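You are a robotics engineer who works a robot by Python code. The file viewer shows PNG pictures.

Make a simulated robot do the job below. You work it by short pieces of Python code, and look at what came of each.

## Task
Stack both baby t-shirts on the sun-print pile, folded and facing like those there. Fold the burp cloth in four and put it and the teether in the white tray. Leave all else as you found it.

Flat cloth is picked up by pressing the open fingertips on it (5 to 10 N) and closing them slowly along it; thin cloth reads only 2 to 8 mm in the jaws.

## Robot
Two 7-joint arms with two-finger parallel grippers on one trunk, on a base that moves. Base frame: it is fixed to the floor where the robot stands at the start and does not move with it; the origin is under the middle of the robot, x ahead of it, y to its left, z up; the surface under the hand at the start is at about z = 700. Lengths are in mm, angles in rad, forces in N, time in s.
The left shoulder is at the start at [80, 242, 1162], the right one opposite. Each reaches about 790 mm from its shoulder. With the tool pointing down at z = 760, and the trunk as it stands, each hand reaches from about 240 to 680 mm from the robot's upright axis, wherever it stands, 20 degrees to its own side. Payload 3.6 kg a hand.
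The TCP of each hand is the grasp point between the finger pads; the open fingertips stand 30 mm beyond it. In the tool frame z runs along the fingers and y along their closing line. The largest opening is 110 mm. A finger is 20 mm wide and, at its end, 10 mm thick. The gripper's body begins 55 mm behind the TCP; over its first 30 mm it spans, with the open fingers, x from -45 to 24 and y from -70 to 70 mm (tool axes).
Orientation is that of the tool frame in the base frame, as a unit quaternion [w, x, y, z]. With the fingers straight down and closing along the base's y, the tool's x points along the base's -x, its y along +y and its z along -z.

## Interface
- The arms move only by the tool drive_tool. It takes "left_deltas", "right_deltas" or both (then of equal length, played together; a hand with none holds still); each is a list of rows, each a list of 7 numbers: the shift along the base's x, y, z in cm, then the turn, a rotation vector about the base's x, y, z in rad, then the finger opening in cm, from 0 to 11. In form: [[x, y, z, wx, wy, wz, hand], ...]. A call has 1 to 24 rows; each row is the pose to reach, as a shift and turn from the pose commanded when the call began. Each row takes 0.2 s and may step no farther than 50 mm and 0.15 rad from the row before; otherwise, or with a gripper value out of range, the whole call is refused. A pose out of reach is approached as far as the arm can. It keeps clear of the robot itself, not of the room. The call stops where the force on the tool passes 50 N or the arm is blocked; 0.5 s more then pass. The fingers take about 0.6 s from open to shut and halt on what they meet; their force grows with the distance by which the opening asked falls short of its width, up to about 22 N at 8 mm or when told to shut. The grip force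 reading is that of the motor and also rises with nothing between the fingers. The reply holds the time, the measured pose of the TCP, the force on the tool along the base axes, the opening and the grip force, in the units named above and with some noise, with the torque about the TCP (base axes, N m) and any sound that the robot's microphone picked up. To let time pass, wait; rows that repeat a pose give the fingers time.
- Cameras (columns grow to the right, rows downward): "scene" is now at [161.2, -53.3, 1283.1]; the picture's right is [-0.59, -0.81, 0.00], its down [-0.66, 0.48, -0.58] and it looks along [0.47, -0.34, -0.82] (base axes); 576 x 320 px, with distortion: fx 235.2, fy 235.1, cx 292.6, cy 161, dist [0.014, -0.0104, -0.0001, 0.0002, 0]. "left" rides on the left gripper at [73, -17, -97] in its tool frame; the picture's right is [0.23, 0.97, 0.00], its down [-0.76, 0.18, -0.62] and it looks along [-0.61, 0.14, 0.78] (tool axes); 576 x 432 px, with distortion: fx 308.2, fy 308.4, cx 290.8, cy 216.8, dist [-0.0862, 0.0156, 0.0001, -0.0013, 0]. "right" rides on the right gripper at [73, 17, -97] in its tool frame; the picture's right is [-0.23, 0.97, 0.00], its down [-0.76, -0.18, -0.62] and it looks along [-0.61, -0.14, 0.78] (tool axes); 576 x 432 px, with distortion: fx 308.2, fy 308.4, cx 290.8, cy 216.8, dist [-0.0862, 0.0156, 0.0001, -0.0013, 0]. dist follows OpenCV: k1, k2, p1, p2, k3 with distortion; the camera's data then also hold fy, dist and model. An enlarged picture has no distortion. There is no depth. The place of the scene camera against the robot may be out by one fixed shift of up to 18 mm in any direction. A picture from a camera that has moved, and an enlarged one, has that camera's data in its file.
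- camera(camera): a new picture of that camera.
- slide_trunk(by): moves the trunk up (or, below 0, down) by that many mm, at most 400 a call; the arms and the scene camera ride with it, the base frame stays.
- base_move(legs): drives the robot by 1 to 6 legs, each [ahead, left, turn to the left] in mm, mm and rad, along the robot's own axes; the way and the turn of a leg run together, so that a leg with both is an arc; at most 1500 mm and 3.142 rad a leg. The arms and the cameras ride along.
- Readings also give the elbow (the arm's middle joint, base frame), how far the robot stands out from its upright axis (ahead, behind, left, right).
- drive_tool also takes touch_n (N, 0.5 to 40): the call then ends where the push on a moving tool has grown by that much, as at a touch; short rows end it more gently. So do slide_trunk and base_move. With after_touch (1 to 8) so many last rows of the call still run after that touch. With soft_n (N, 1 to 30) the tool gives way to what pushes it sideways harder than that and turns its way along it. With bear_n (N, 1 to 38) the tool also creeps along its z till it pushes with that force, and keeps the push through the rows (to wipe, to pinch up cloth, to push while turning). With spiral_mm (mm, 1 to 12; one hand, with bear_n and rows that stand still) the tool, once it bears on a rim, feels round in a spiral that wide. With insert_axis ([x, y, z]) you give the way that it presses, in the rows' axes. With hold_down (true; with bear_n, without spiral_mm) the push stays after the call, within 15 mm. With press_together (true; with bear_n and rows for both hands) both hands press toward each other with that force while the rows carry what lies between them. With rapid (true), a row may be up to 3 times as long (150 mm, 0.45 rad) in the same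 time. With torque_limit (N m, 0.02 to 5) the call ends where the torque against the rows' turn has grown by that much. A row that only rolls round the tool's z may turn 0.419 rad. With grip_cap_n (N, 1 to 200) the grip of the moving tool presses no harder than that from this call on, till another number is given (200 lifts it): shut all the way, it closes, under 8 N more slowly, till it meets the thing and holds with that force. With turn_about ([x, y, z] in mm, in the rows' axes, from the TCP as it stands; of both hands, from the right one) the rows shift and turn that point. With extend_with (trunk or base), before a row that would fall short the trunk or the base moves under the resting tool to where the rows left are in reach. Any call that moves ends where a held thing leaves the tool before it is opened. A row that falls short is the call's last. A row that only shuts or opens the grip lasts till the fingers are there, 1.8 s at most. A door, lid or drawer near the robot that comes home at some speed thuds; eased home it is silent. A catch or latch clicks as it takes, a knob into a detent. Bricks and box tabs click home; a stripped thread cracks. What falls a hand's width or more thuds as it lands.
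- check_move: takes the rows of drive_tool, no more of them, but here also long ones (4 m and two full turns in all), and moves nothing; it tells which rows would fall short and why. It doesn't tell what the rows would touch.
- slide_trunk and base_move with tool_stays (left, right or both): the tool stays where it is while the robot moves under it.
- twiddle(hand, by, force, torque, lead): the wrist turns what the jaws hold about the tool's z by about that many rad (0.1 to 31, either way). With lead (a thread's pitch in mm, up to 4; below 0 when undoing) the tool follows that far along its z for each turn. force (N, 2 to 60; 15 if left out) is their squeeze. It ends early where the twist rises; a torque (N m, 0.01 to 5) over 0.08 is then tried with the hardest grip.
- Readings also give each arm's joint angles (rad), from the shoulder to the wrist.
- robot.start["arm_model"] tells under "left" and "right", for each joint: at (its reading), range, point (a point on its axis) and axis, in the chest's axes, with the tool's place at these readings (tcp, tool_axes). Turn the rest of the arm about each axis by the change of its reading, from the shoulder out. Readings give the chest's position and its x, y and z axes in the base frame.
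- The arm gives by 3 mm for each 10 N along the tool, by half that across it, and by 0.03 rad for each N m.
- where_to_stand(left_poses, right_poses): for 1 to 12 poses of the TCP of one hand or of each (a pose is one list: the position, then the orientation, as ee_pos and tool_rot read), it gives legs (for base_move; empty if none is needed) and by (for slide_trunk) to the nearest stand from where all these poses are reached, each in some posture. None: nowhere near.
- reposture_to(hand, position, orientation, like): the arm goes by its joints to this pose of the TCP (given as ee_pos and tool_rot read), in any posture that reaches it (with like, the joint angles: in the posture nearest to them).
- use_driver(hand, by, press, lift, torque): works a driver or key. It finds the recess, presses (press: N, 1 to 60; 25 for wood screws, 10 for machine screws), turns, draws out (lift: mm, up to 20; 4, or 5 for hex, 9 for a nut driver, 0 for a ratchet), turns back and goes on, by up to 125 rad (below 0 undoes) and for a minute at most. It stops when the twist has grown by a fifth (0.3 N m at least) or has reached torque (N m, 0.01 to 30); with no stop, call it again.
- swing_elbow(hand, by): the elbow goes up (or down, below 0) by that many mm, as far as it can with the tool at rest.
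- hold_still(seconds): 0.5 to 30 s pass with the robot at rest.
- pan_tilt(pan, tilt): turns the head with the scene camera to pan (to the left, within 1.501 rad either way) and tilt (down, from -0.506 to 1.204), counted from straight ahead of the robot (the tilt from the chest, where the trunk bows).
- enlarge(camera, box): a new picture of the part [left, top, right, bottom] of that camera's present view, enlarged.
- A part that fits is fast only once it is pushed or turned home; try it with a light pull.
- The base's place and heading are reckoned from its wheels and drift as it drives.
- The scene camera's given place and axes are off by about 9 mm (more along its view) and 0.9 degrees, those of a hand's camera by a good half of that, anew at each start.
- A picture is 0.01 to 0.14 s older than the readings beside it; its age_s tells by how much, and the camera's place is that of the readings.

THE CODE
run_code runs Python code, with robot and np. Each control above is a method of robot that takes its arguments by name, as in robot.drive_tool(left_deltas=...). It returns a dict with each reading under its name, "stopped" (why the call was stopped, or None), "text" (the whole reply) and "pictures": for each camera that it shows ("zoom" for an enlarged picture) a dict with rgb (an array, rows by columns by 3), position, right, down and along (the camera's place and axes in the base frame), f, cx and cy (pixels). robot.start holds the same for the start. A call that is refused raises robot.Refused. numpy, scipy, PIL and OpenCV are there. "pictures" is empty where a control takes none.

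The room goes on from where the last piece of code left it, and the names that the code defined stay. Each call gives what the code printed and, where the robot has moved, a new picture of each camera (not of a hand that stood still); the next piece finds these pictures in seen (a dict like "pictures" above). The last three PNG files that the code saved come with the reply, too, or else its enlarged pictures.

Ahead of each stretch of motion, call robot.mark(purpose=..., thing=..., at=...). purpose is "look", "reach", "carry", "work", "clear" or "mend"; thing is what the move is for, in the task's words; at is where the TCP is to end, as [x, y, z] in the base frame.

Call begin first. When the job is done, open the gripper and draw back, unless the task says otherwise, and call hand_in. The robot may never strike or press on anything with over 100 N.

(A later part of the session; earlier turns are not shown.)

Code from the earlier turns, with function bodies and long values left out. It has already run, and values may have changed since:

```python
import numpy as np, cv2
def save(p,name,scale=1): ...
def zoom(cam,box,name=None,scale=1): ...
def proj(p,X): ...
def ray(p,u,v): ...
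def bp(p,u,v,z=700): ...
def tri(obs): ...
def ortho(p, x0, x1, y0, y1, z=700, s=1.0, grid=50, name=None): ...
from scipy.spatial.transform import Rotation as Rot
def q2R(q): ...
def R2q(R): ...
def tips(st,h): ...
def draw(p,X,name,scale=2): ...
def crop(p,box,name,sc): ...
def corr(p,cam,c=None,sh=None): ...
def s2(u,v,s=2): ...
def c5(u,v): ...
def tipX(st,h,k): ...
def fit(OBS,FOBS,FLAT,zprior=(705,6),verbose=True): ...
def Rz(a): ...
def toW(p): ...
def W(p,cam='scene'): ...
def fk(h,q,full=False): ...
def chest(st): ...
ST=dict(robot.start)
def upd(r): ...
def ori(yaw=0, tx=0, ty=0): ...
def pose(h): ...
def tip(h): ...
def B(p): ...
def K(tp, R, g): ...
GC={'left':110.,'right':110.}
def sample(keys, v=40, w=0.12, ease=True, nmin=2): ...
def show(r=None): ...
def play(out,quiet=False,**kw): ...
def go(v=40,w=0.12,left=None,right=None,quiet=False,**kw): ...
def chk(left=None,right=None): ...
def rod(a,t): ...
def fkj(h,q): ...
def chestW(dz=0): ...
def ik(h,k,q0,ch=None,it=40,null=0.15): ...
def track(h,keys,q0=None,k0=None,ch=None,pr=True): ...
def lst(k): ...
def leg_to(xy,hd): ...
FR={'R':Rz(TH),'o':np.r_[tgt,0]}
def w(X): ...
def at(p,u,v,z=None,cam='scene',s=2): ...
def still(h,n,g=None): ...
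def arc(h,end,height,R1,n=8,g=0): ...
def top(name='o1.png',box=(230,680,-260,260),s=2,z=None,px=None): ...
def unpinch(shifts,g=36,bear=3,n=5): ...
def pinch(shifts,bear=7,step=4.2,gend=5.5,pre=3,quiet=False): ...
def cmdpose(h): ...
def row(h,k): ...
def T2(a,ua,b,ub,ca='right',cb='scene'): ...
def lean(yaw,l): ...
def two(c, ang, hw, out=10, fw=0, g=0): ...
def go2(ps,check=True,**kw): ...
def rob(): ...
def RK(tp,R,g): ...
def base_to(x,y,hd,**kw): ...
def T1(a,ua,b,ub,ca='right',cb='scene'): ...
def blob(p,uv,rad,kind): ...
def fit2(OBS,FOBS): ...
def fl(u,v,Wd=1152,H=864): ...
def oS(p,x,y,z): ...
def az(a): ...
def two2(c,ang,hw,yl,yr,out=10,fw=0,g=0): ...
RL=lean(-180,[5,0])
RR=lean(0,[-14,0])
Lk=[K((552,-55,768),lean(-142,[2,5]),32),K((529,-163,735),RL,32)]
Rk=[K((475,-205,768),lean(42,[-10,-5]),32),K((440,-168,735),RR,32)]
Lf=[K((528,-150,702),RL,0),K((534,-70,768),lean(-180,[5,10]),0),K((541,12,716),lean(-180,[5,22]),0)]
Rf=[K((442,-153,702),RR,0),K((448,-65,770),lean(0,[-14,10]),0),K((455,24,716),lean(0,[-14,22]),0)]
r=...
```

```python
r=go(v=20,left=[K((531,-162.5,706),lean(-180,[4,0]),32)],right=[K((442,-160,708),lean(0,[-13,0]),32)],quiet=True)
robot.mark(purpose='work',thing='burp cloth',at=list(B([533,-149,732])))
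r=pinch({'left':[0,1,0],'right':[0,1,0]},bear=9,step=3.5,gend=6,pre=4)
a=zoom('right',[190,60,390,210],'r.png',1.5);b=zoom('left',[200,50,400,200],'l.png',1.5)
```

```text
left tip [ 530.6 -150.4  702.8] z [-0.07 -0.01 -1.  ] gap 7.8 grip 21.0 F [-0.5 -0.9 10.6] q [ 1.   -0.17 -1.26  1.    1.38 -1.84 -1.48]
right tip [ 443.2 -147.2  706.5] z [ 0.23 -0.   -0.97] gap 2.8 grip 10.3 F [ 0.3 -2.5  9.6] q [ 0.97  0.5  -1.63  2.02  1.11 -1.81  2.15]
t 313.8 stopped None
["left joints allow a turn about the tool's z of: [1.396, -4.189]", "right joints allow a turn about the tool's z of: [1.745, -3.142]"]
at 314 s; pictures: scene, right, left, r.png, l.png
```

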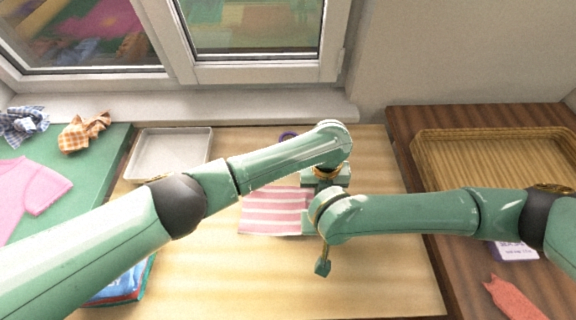

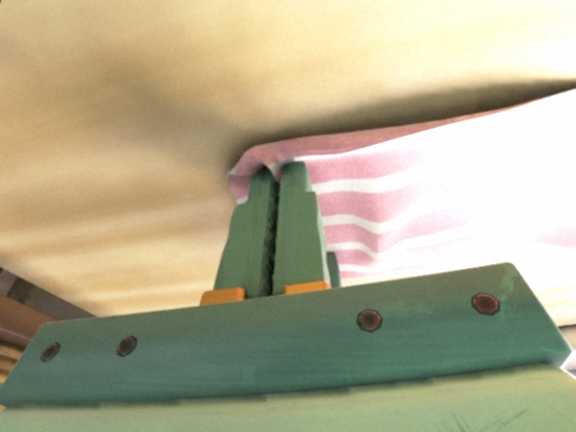

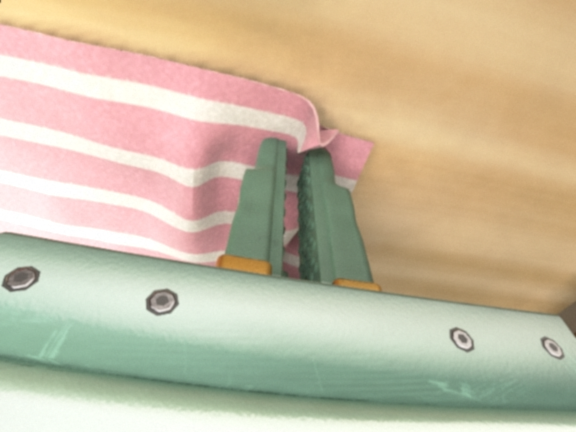

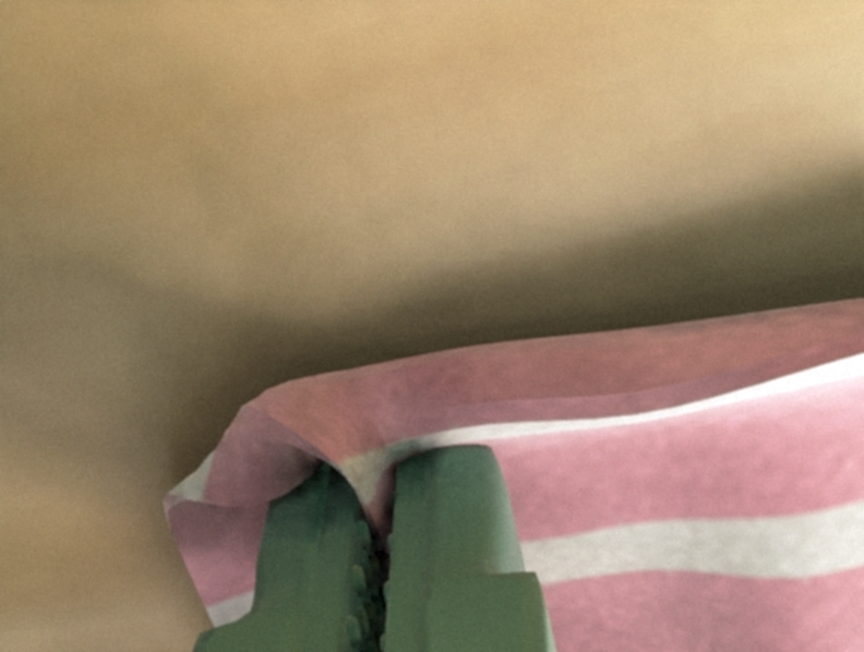

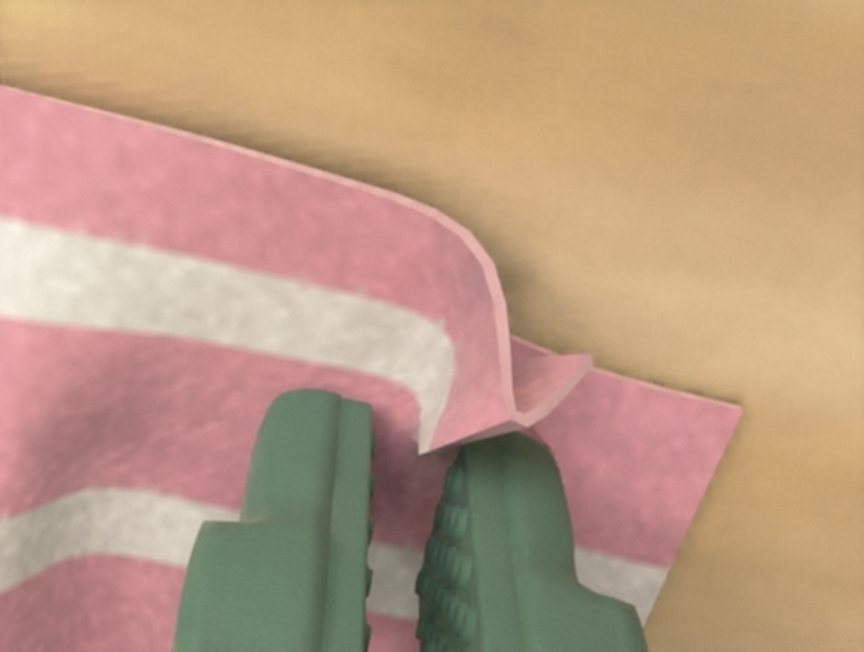

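```python
b=zoom('left',[240,110,380,290],'l.png',2)
pl=robot.camera(camera='left')['pictures']['left']
ortho(W(pl,'left'),480,590,-210,-90,z=703,s=7,name='o2.png')
zs=zoom('scene',[262,170,358,245],'s.png',1.8)
print({k:v for k,v in ST.items() if 'torque' in k})
```

```text
{'left_ft_torque': [-0.07, -0.08, -0.02], 'right_ft_torque': [-0.03, 0.06, 0.02]}
at 314 s; pictures: l.png, o2.png, s.png
```

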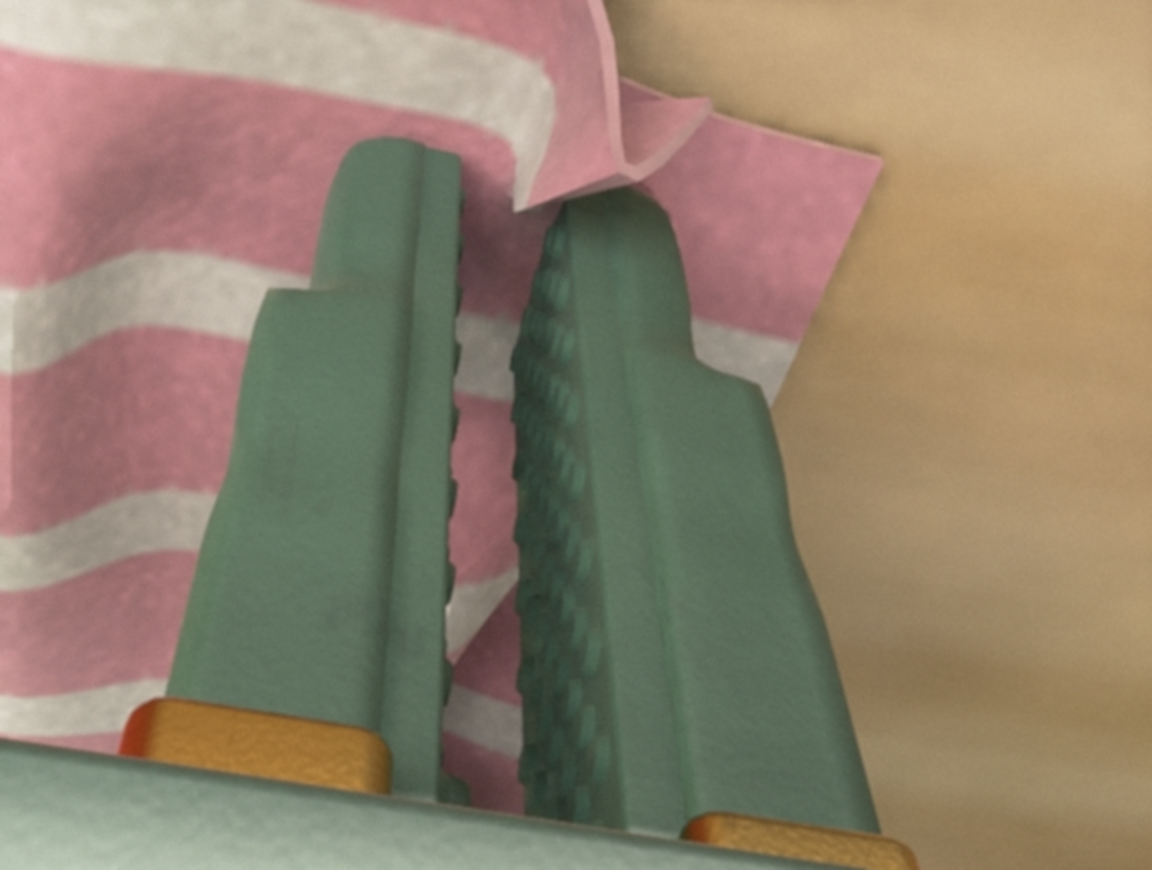

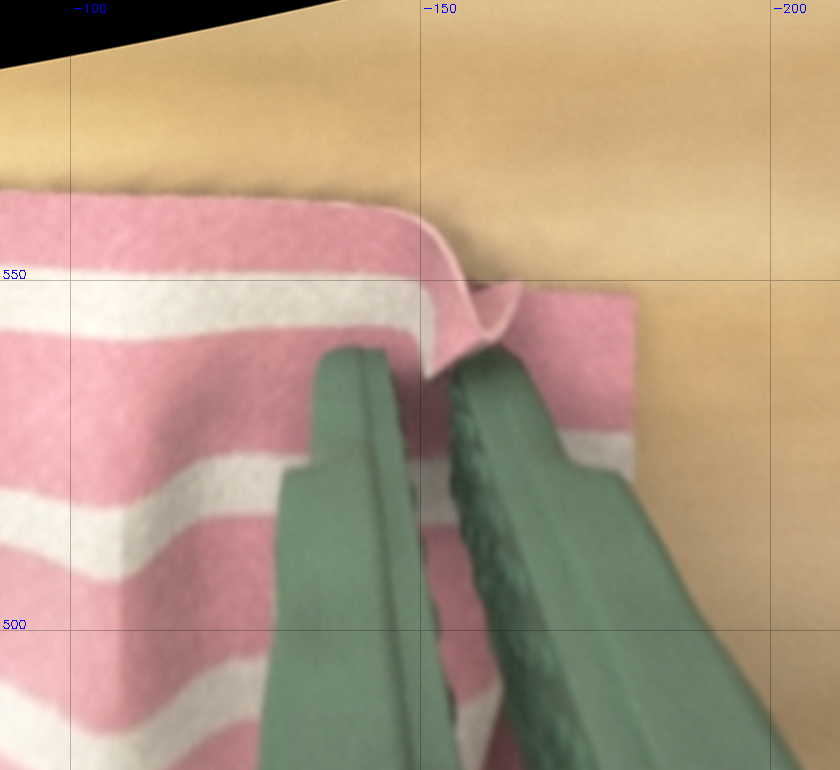

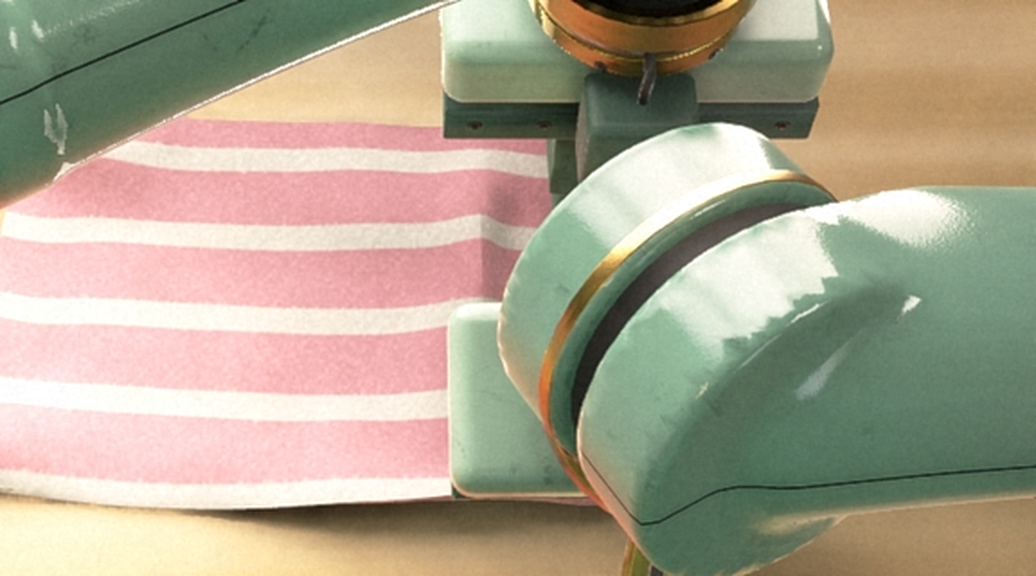

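```python
robot.mark(purpose='mend',thing='burp cloth',at=list(B([533,-164,733])))
F=FR['R'];rows=[]
rv=F@np.radians([2.5,0,0])   # back of the hand leans to -y: the outer finger is the lower one
for g,f in ((7.8,1),(12,1),(18,1),(24,1),(30,1),(33,1)):
    s=F@np.array([0,-(g-7.8)/2-30*np.sin(np.radians(2.5)),0.0])/10
    rows.append([*s,*(rv*f),g/10])
r=upd(robot.drive_tool(left_deltas=rows+[rows[-1]],bear_n=4));GC['left']=33;show(r)
b=zoom('left',[200,50,400,200],'l.png',1.5)
pl=robot.camera(camera='left')['pictures']['left']
ortho(W(pl,'left'),480,590,-210,-90,z=703,s=7,name='o2.png')
def load(h,zero=(0,0,0)):
    t=FR['R'].T@(np.array(ST[h+'_ft_torque'])-zero);f=FR['R'].T@np.array(ST[h+'_wrist_force']);rt=30e-3*pose(h)[1][:,2]
    t=t-np.cross(rt,f);return np.round([-t[1]/f[2]*1e3,t[0]/f[2]*1e3],1),f.round(1)
print(load('left'))
```

```text
left tip [ 530.7 -160.8  703.5] z [-0.07  0.04 -1.  ] gap 32.2 grip 0.0 F [-1.1  2.3  4.4] q [ 1.02 -0.25 -1.27  0.9   1.37 -1.86 -1.48]
right tip [ 443.3 -147.   706.5] z [ 0.23 -0.   -0.97] gap 2.8 grip 9.9 F [ 0.3 -2.   9.7] q [ 0.97  0.5  -1.63  2.02  1.11 -1.81  2.15]
t 315.4 stopped None
["left joints allow a turn about the tool's z of: [1.396, -3.84]"]
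(array([  8.2, -33.9]), array([-1.1,  2.3,  4.4]))
at 315 s; pictures: scene, left, l.png, o2.png
```

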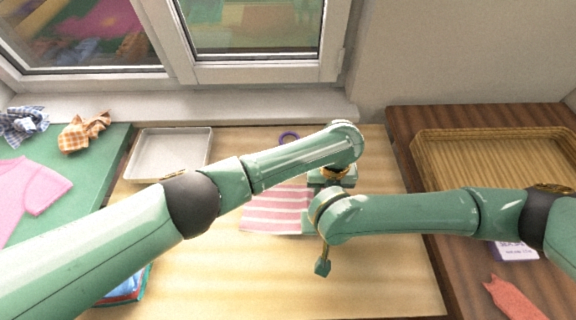

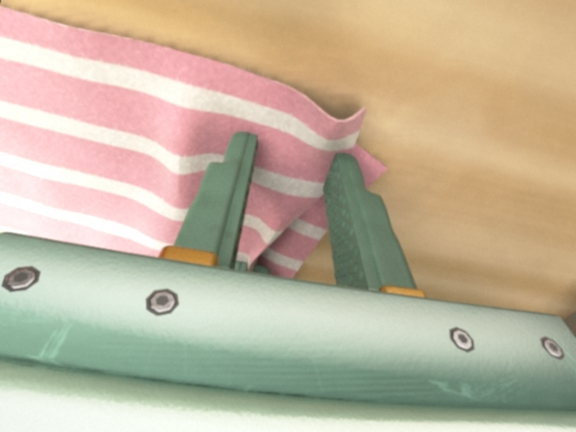

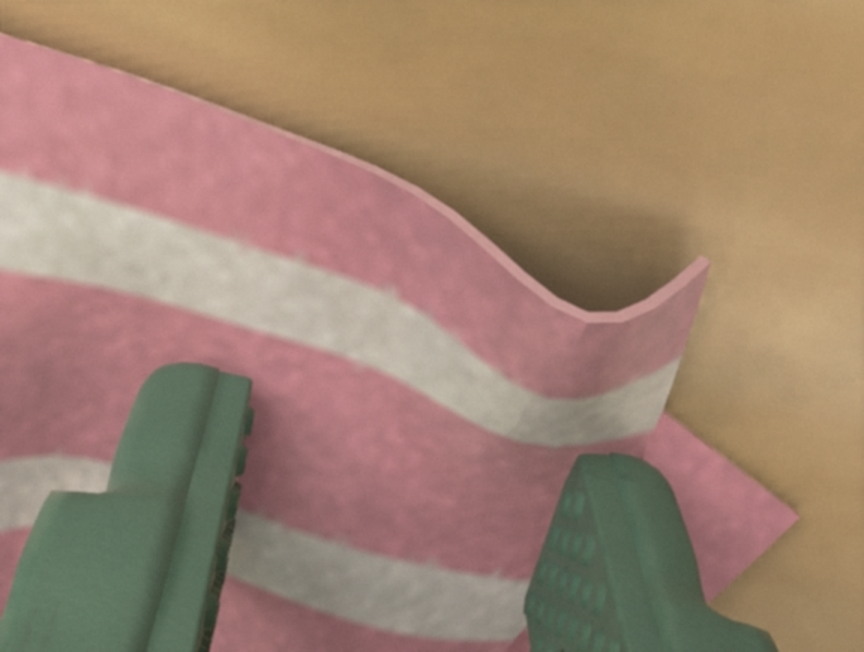

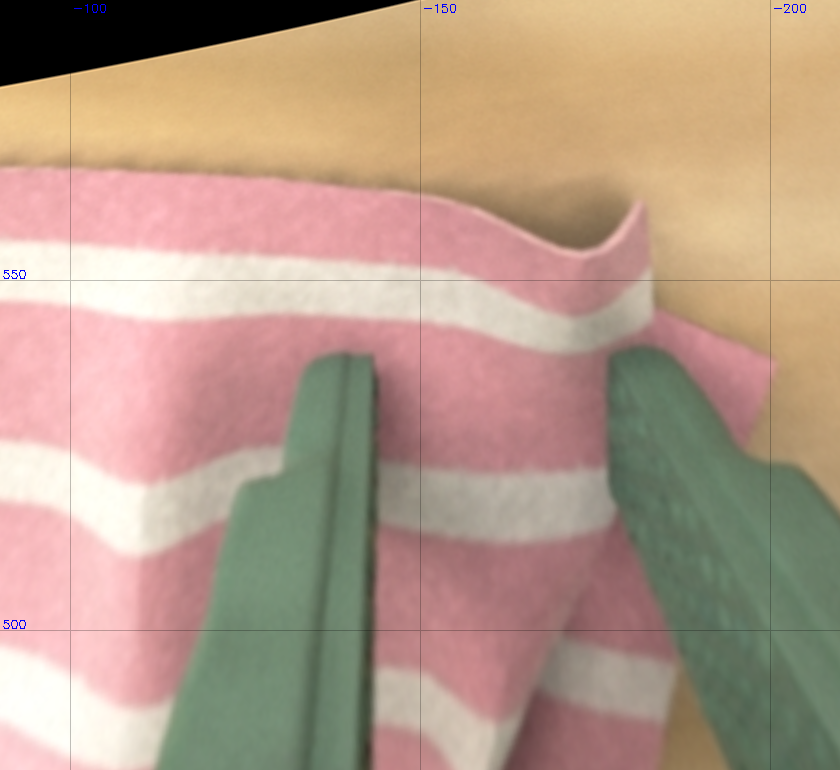

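```python
def tilt_press(h,rvw,bear=8,n=4):
    F=FR['R'];p,R,g=pose(h);R1=Rot.from_rotvec(np.radians(rvw)).as_matrix()@R
    s=F@(30*R[:,2]-30*R1[:,2])/10;rv=F@np.radians(rvw)
    rows=[[*(s*f),*(rv*f),GC[h]/10] for f in [0.5]+[1]*n]
    r=upd(robot.drive_tool(**{h+'_deltas':rows},bear_n=bear));print(tip(h).round(1),pose(h)[1][:,2].round(3),load(h),ST[h+'_ft_torque']);return r
r=tilt_press('left',[-3.6,0,0])
```

```text
[ 531.2 -161.3  702.9] [-0.066 -0.019 -0.998] (array([10.1, 14.5]), array([-1.4,  1.9,  9.9])) [0.17, -0.1, 0.02]
at 317 s; pictures: scene, left
```

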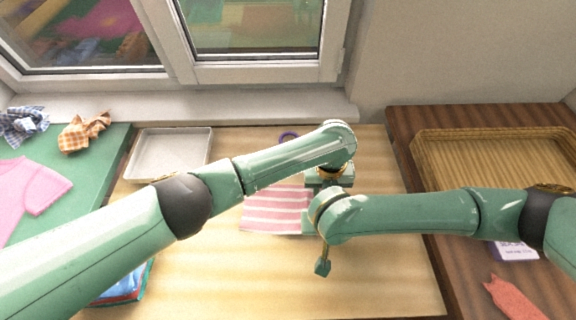

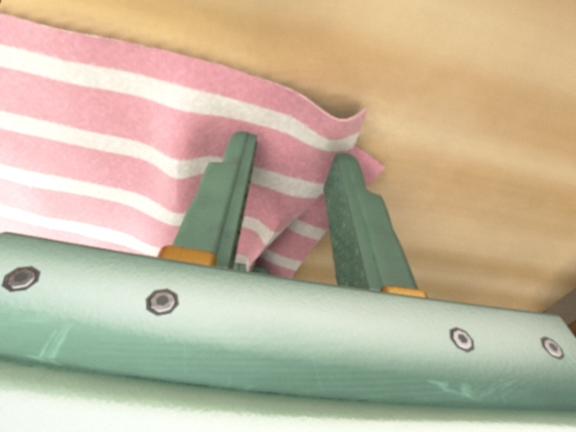

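```python
r=tilt_press('left',[0.8,0,0],bear=9,n=3)
```

```text
[ 531.2 -161.4  702.7] [-0.06  -0.004 -0.998] (array([11.2, -0.9]), array([-1.9,  1.7,  8.9])) [0.03, -0.04, 0.01]
at 318 s; pictures: scene
```

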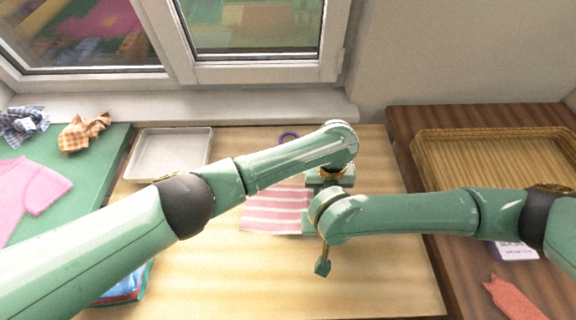

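```python
robot.mark(purpose='work',thing='burp cloth',at=list(B([533,-148,733])))
g0=ST['left_finger_gap'];rows=[[0,0,0,0,0,0,GC['left']/10]]
for g in (29,25.5,22,18.5,18.5):
    rows.append([*(FR['R']@np.array([0,(g0-g)/2,0])/10),0,0,0,g/10])
r=upd(robot.drive_tool(left_deltas=rows,bear_n=9));GC['left']=18.5;show(r);print(load('left'))
b=zoom('left',[200,50,400,200],'l.png',1.5)
```

```text
left tip [ 531.3 -156.1  702.7] z [-0.06 -0.01 -1.  ] gap 19.6 grip 3.4 F [-0.6 -2.4 10.7] q [ 1.   -0.19 -1.26  0.99  1.36 -1.83 -1.49]
right tip [ 443.2 -147.   706.5] z [ 0.23  0.   -0.97] gap 2.8 grip 10.1 F [ 0.9 -1.3  8.6] q [ 0.97  0.5  -1.63  2.02  1.11 -1.81  2.15]
t 319.1 stopped None
["left joints allow a turn about the tool's z of: [1.396, -4.014]"]
(array([12.8,  3.4]), array([-0.6, -2.4, 10.7]))
at 319 s; pictures: scene, left, l.png
```

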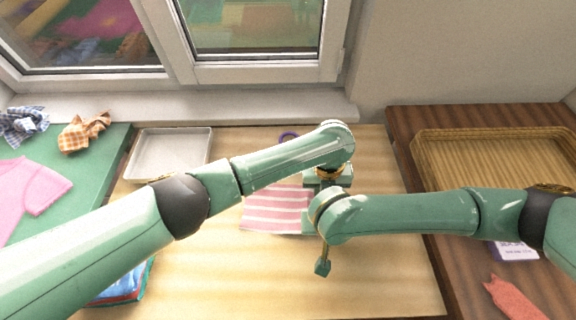

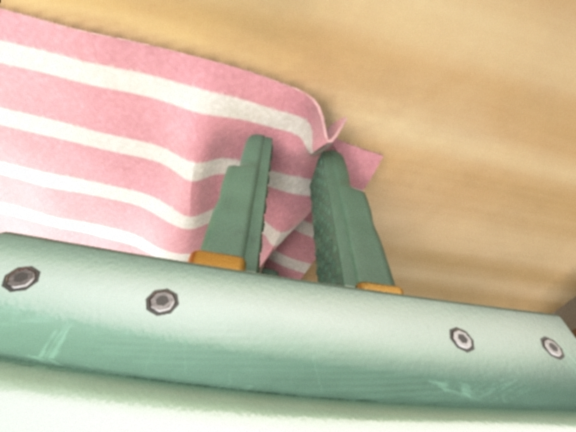

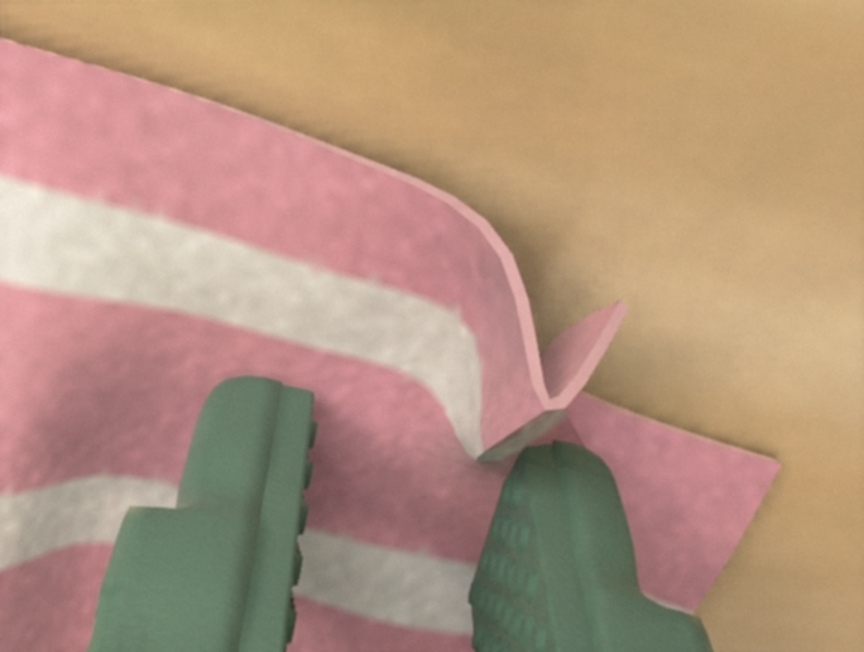

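```python
robot.mark(purpose='mend',thing='burp cloth',at=list(B([527,-176,733])))
RL=lean(-180,[0,-2.1])
Lk=[K((531,-158,712),lean(-180,[3,0]),22),K((528,-172,716),RL,50)]
r=chk(Lk)
if 'every row' in r['text']:
    r=go(v=14,left=Lk)
    zero_l=np.array(ST['left_ft_torque']);print(zero_l)
    b=zoom('left',[200,50,420,215],'l.png',1.5)
    pl=robot.camera(camera='left')['pictures']['left']
    ortho(W(pl,'left'),470,590,-220,-90,z=703,s=7,name='o2.png')
```

```text
every row is in reach
left tip [ 527.7 -169.5  715.9] z [-0.    0.04 -1.  ] gap 50.4 grip 0.2 F [-0.   0.4  0.2] q [ 1.01 -0.24 -1.29  1.    1.34 -1.89 -1.38]
right tip [ 443.3 -146.9  706.5] z [ 0.23  0.   -0.97] gap 2.8 grip 10.0 F [-0.4 -2.  10.1] q [ 0.97  0.5  -1.63  2.02  1.11 -1.81  2.15]
t 320.1 stopped None
["left joints allow a turn about the tool's z of: [1.571, -2.269]"]
[-0.05  0.01  0.  ]
at 320 s; pictures: scene, left, l.png, o2.png
```

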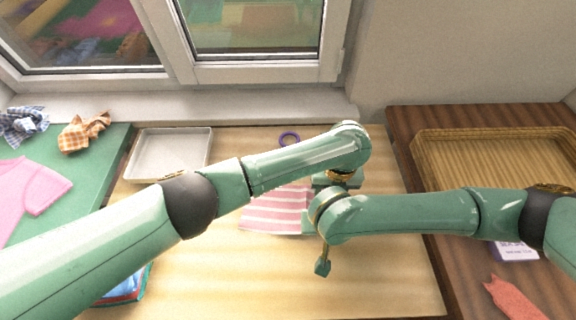

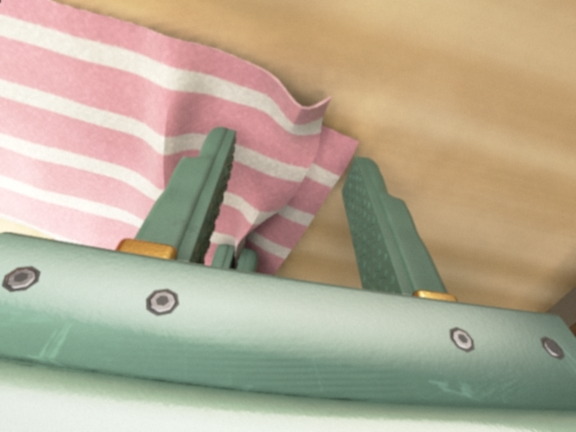

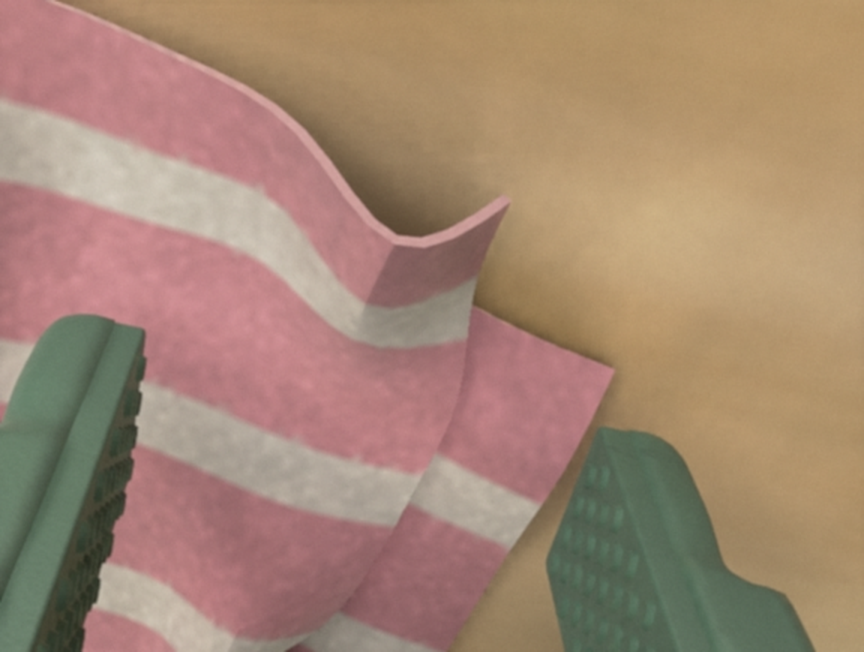

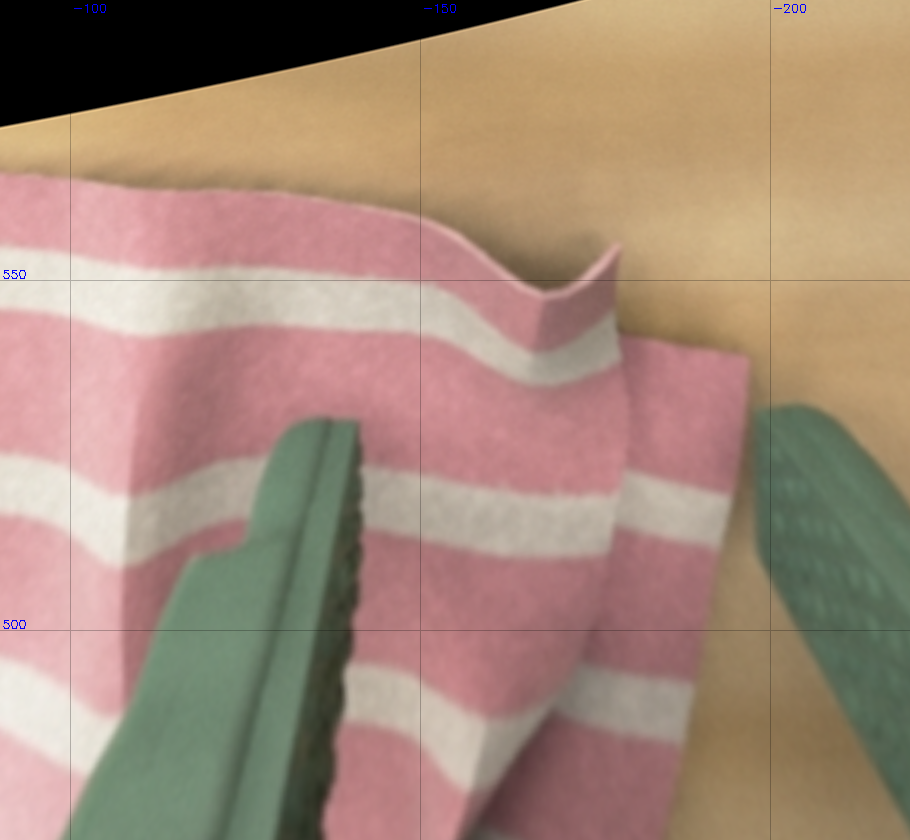

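```python
r=go(v=12,left=[K((527,-175.5,705),RL,50)],quiet=True)
r=upd(robot.drive_tool(left_deltas=still('left',4),bear_n=8));show(r);print(load('left',zero_l))
b=zoom('left',[200,50,420,215],'l.png',1.5)
```

```text
left tip [ 527.2 -175.9  701.1] z [-0.    0.04 -1.  ] gap 50.0 grip 0.0 F [-1.6  3.2  9.1] q [ 1.   -0.27 -1.31  0.91  1.29 -1.81 -1.44]
right tip [ 443.3 -146.8  706.5] z [ 0.23 -0.   -0.97] gap 2.8 grip 10.1 F [ 0.7 -2.  10.1] q [ 0.97  0.5  -1.63  2.02  1.11 -1.81  2.15]
t 322.1 stopped None
["left joints allow a turn about the tool's z of: [1.571, -2.618]"]
(array([  2.7, -13.9]), array([-1.6,  3.2,  9.1]))
at 322 s; pictures: scene, left, l.png
```

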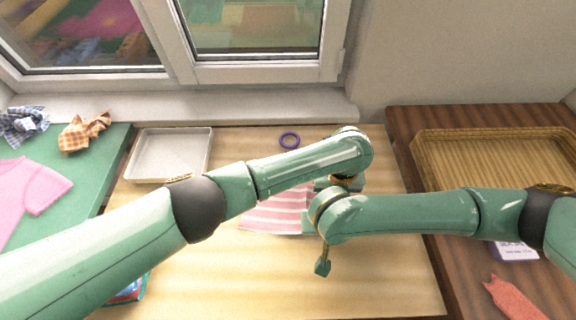

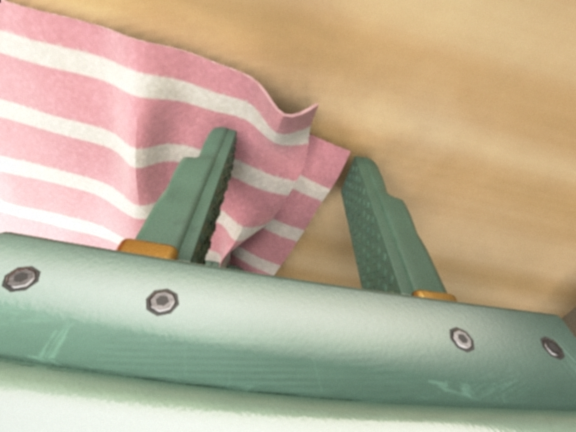

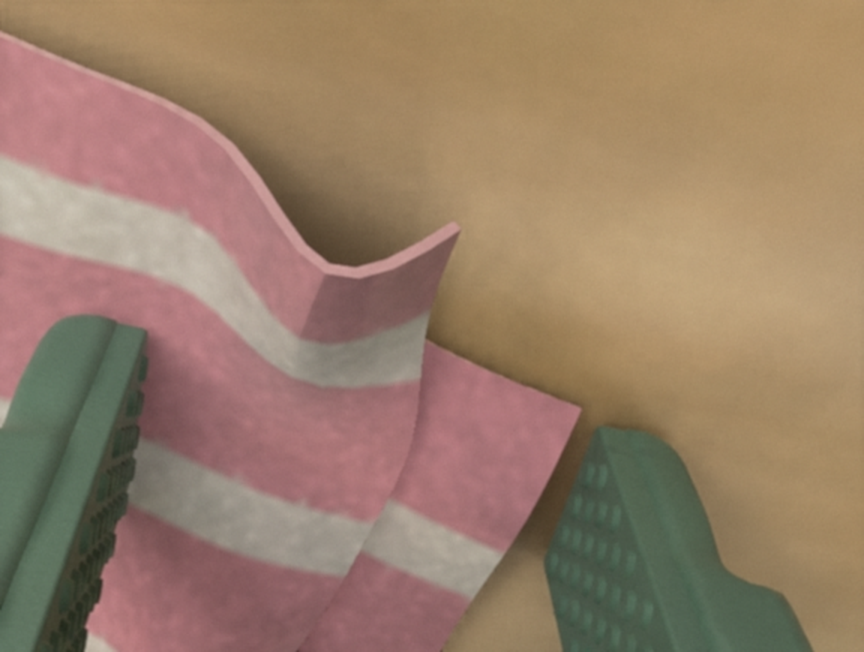

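```python
robot.mark(purpose='work',thing='burp cloth',at=list(B([527,-154,731])))
r=pinch({'left':[0,1,0]},bear=8,step=4.4,gend=8,pre=1)
b=zoom('left',[200,50,420,215],'l.png',1.5)
```

```text
left tip [ 527.3 -155.   701.5] z [ 0.    0.03 -1.  ] gap 4.4 grip 5.2 F [-0.5 -2.3  9.1] q [ 0.99 -0.18 -1.3   1.04  1.31 -1.86 -1.41]
right tip [ 443.2 -146.9  706.5] z [ 0.23  0.   -0.97] gap 2.8 grip 9.7 F [ 0.6 -1.4  9.5] q [ 0.97  0.5  -1.63  2.02  1.11 -1.81  2.15]
t 324.9 stopped None
["left joints allow a turn about the tool's z of: [1.571, -3.142]"]
at 325 s; pictures: scene, left, l.png
```

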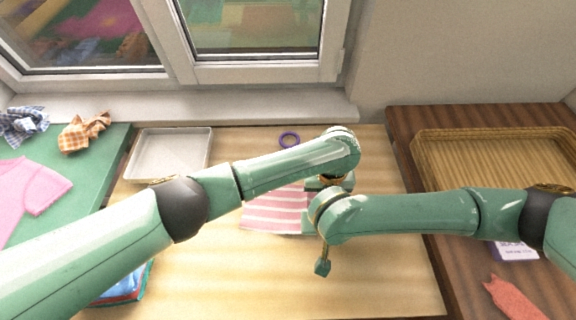

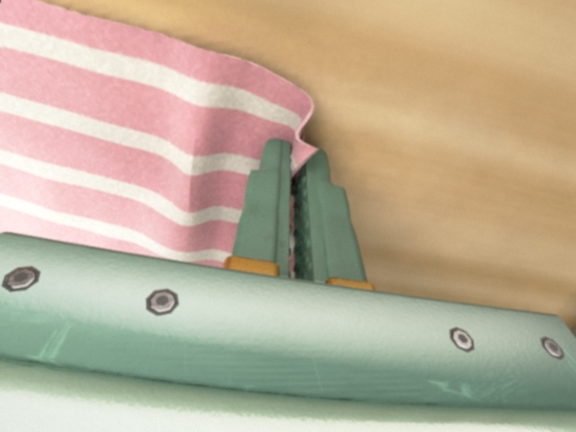

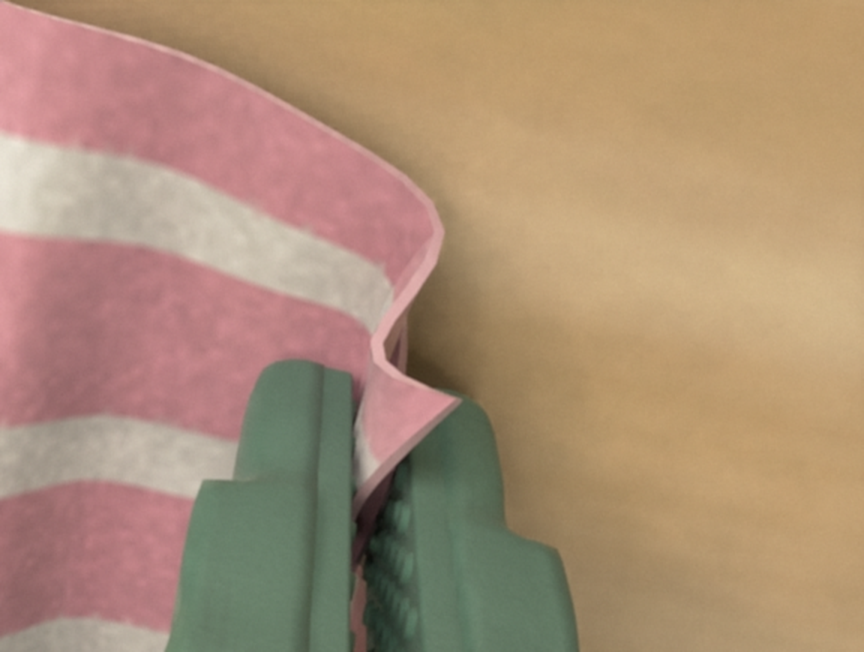

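```python
Lk=arc('left',(541,12,717),54,lean(-180,[5,24]),n=8);Rk=arc('right',(457,27,718),56,lean(0,[-13,20]),n=8)
r=chk(Lk,Rk)
if 'every row' in r['text']:
    robot.mark(purpose='work',thing='burp cloth',at=list(B([543,24,744])))
    r=go(v=24,left=Lk,right=Rk)
    pl=robot.camera(camera='left')['pictures']['left'];pr_=robot.camera(camera='right')['pictures']['right']
    ortho(W(pl,'left'),470,610,-110,100,z=704,s=4.5,name='o2.png')
    ortho(W(pr_,'right'),390,530,-110,100,z=704,s=4.5,name='o3.png')
```

```text
every row is in reach
left tip [540.3  14.4 716. ] z [-0.09 -0.4  -0.91] gap 4.0 grip 4.1 F [0.  0.2 0.6] q [ 0.76  0.46 -0.93  1.55  1.58 -1.64 -1.89]
right tip [457.2  27.6 718.3] z [ 0.22 -0.34 -0.92] gap 2.8 grip 10.4 F [-0.1  0.2  0.4] q [ 1.07 -0.33 -1.72  1.15  1.51 -2.19  2.35]
t 328.2 stopped None
["left joints allow a turn about the tool's z of: [1.047, -4.887]", "right joints allow a turn about the tool's z of: [0.698, -3.142]"]
at 328 s; pictures: scene, right, left, o2.png, o3.png
```

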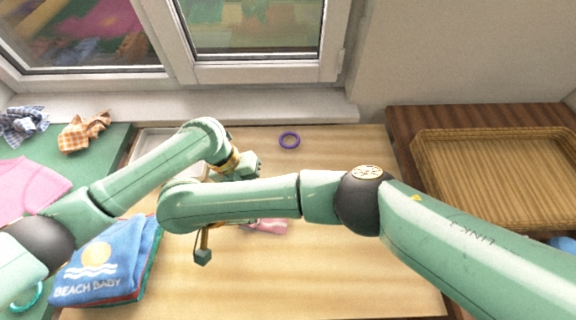

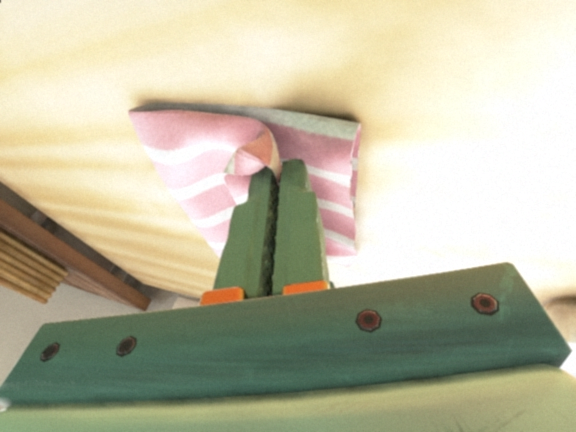

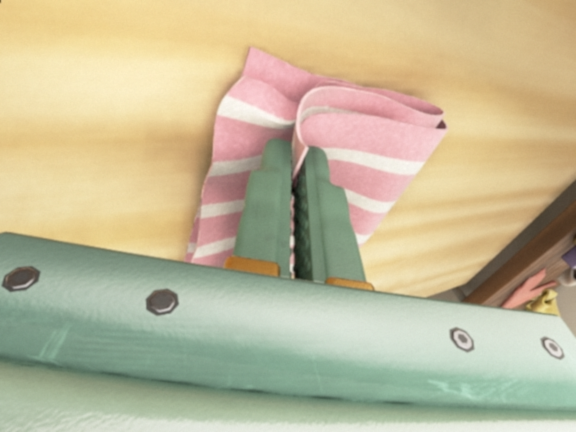

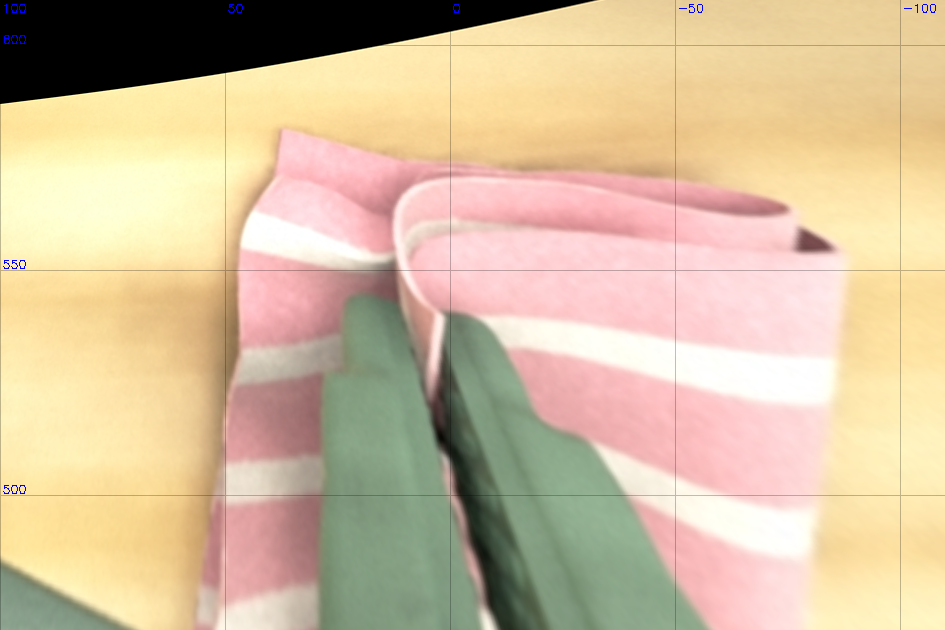

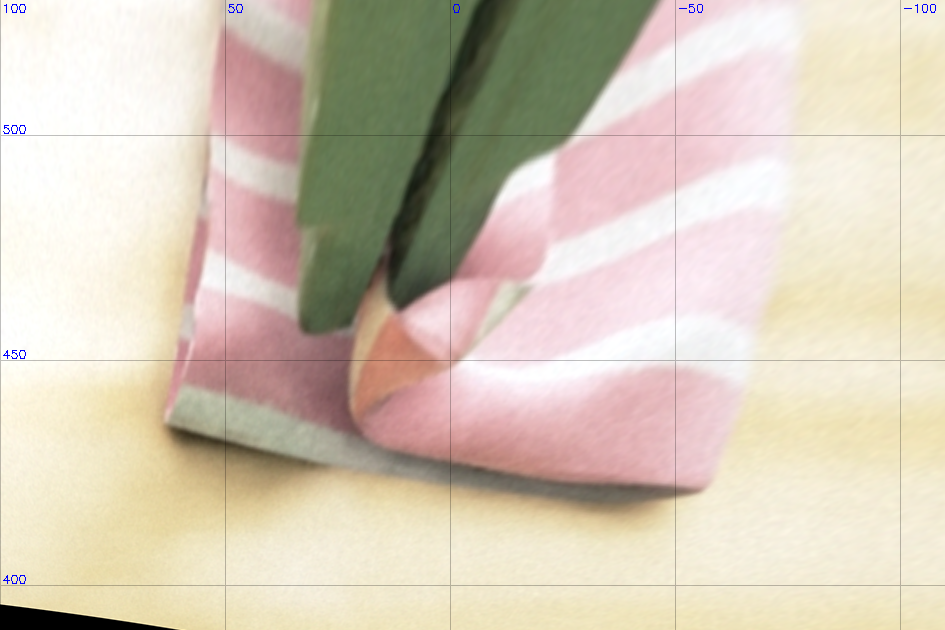

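```python
Lk=[K((541,19,717),lean(-180,[5,23]),17),K((543,36,714),lean(-180,[5,11]),18),K((545,60,714),lean(-180,[5,0]),18),K((552,60,765),lean(-180,[5,2]),30)]
Rk=[K((458,32,719),lean(0,[-13,19]),17),K((460,50,716),lean(0,[-13,9]),18),K((462,73,716),lean(0,[-13,-1]),18),K((452,60,765),lean(0,[-13,-4]),30)]
r=chk(Lk,Rk)
if 'every row' in r['text']:
    robot.mark(purpose='clear',thing='burp cloth',at=list(B([555,61,795])))
    r=go(v=16,left=Lk,right=Rk)
    pl=robot.camera(camera='left')['pictures']['left'];pr_=robot.camera(camera='right')['pictures']['right']
    ortho(W(pl,'left'),400,610,-110,100,z=708,s=4,name='o2.png')
    ortho(W(pr_,'right'),390,600,-110,100,z=708,s=4,name='o3.png')
```

```text
every row is in reach
left tip [552.3  59.6 764.6] z [-0.08 -0.04 -1.  ] gap 31.2 grip 0.1 F [-0.3  0.2  0. ] q [ 0.99  0.47 -1.1   1.63  1.71 -2.07 -1.47]
right tip [452.2  60.  764.2] z [ 0.22  0.07 -0.97] gap 28.4 grip 0.1 F [0.1 0.  0.1] q [ 1.1  -0.11 -1.6   1.58  1.33 -1.92  2.31]
t 330.6 stopped None
["left joints allow a turn about the tool's z of: [1.571, -4.538]", "right joints allow a turn about the tool's z of: [0.873, -5.411]"]
at 331 s; pictures: scene, right, left, o2.png, o3.png
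```

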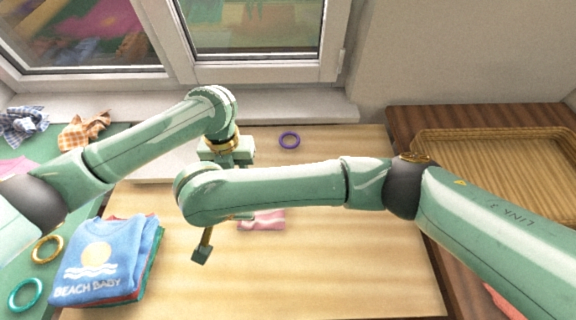

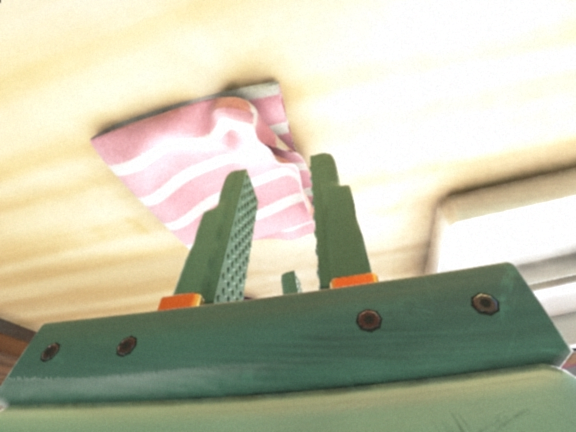

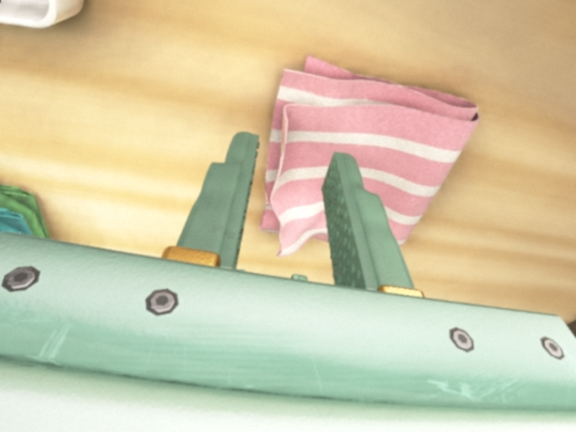

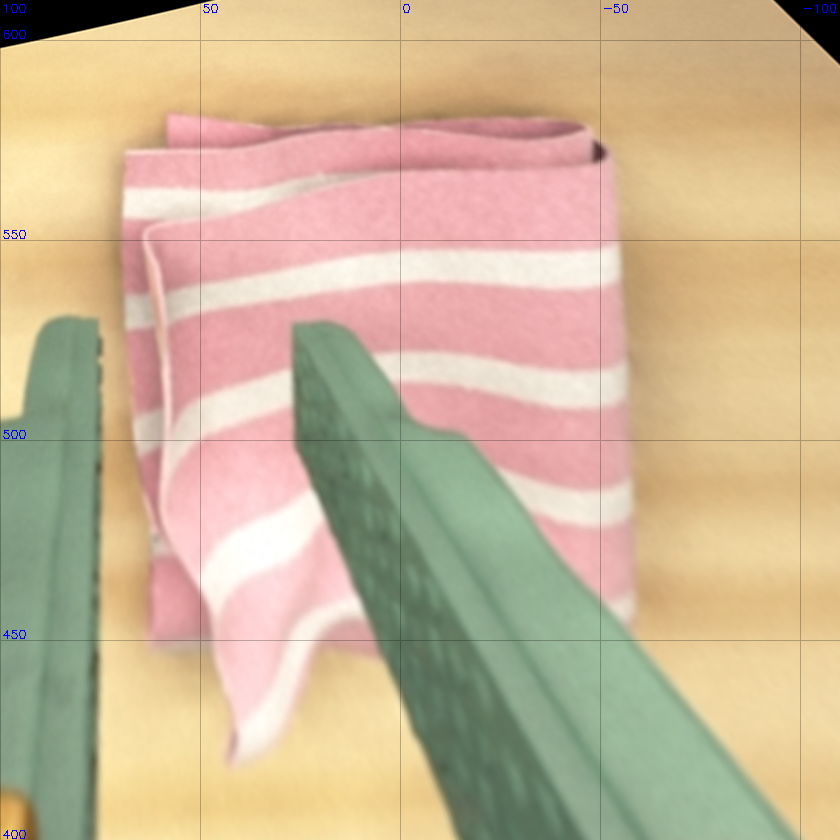

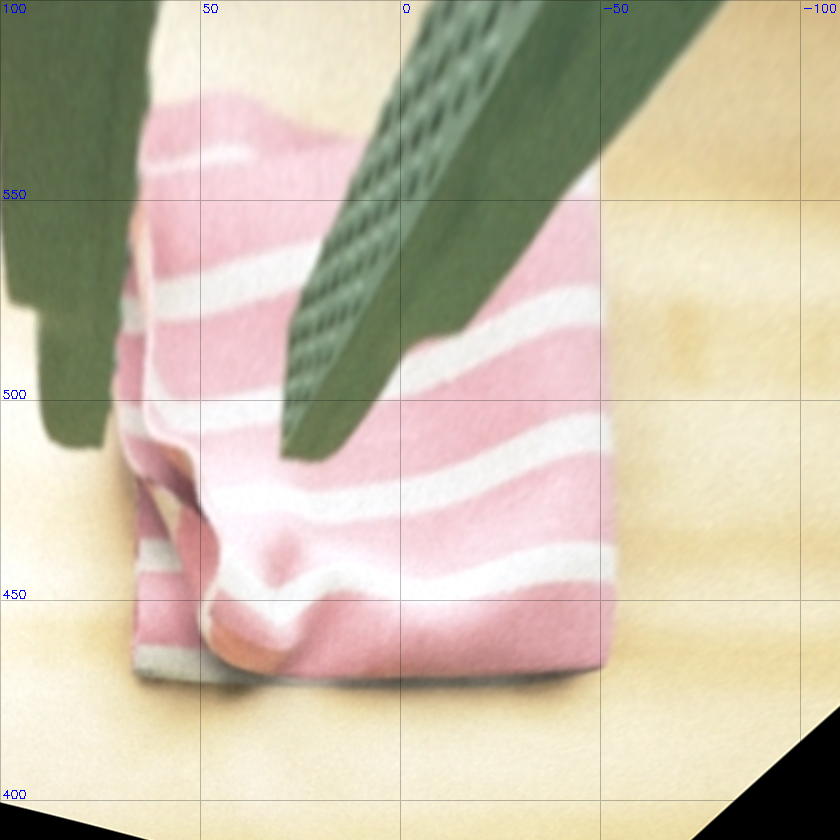

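```python
a=zoom('right',[170,60,330,180],'r.png',1.8);b=zoom('left',[240,40,490,270],'l.png',1.8)
print(T1(pr_,(228,98),pl,(281,254),'right','left'))
```

```text
(array([429.9,  40.3, 714.8]), [0.9, 0.9])
at 331 s; pictures: r.png, l.png
```

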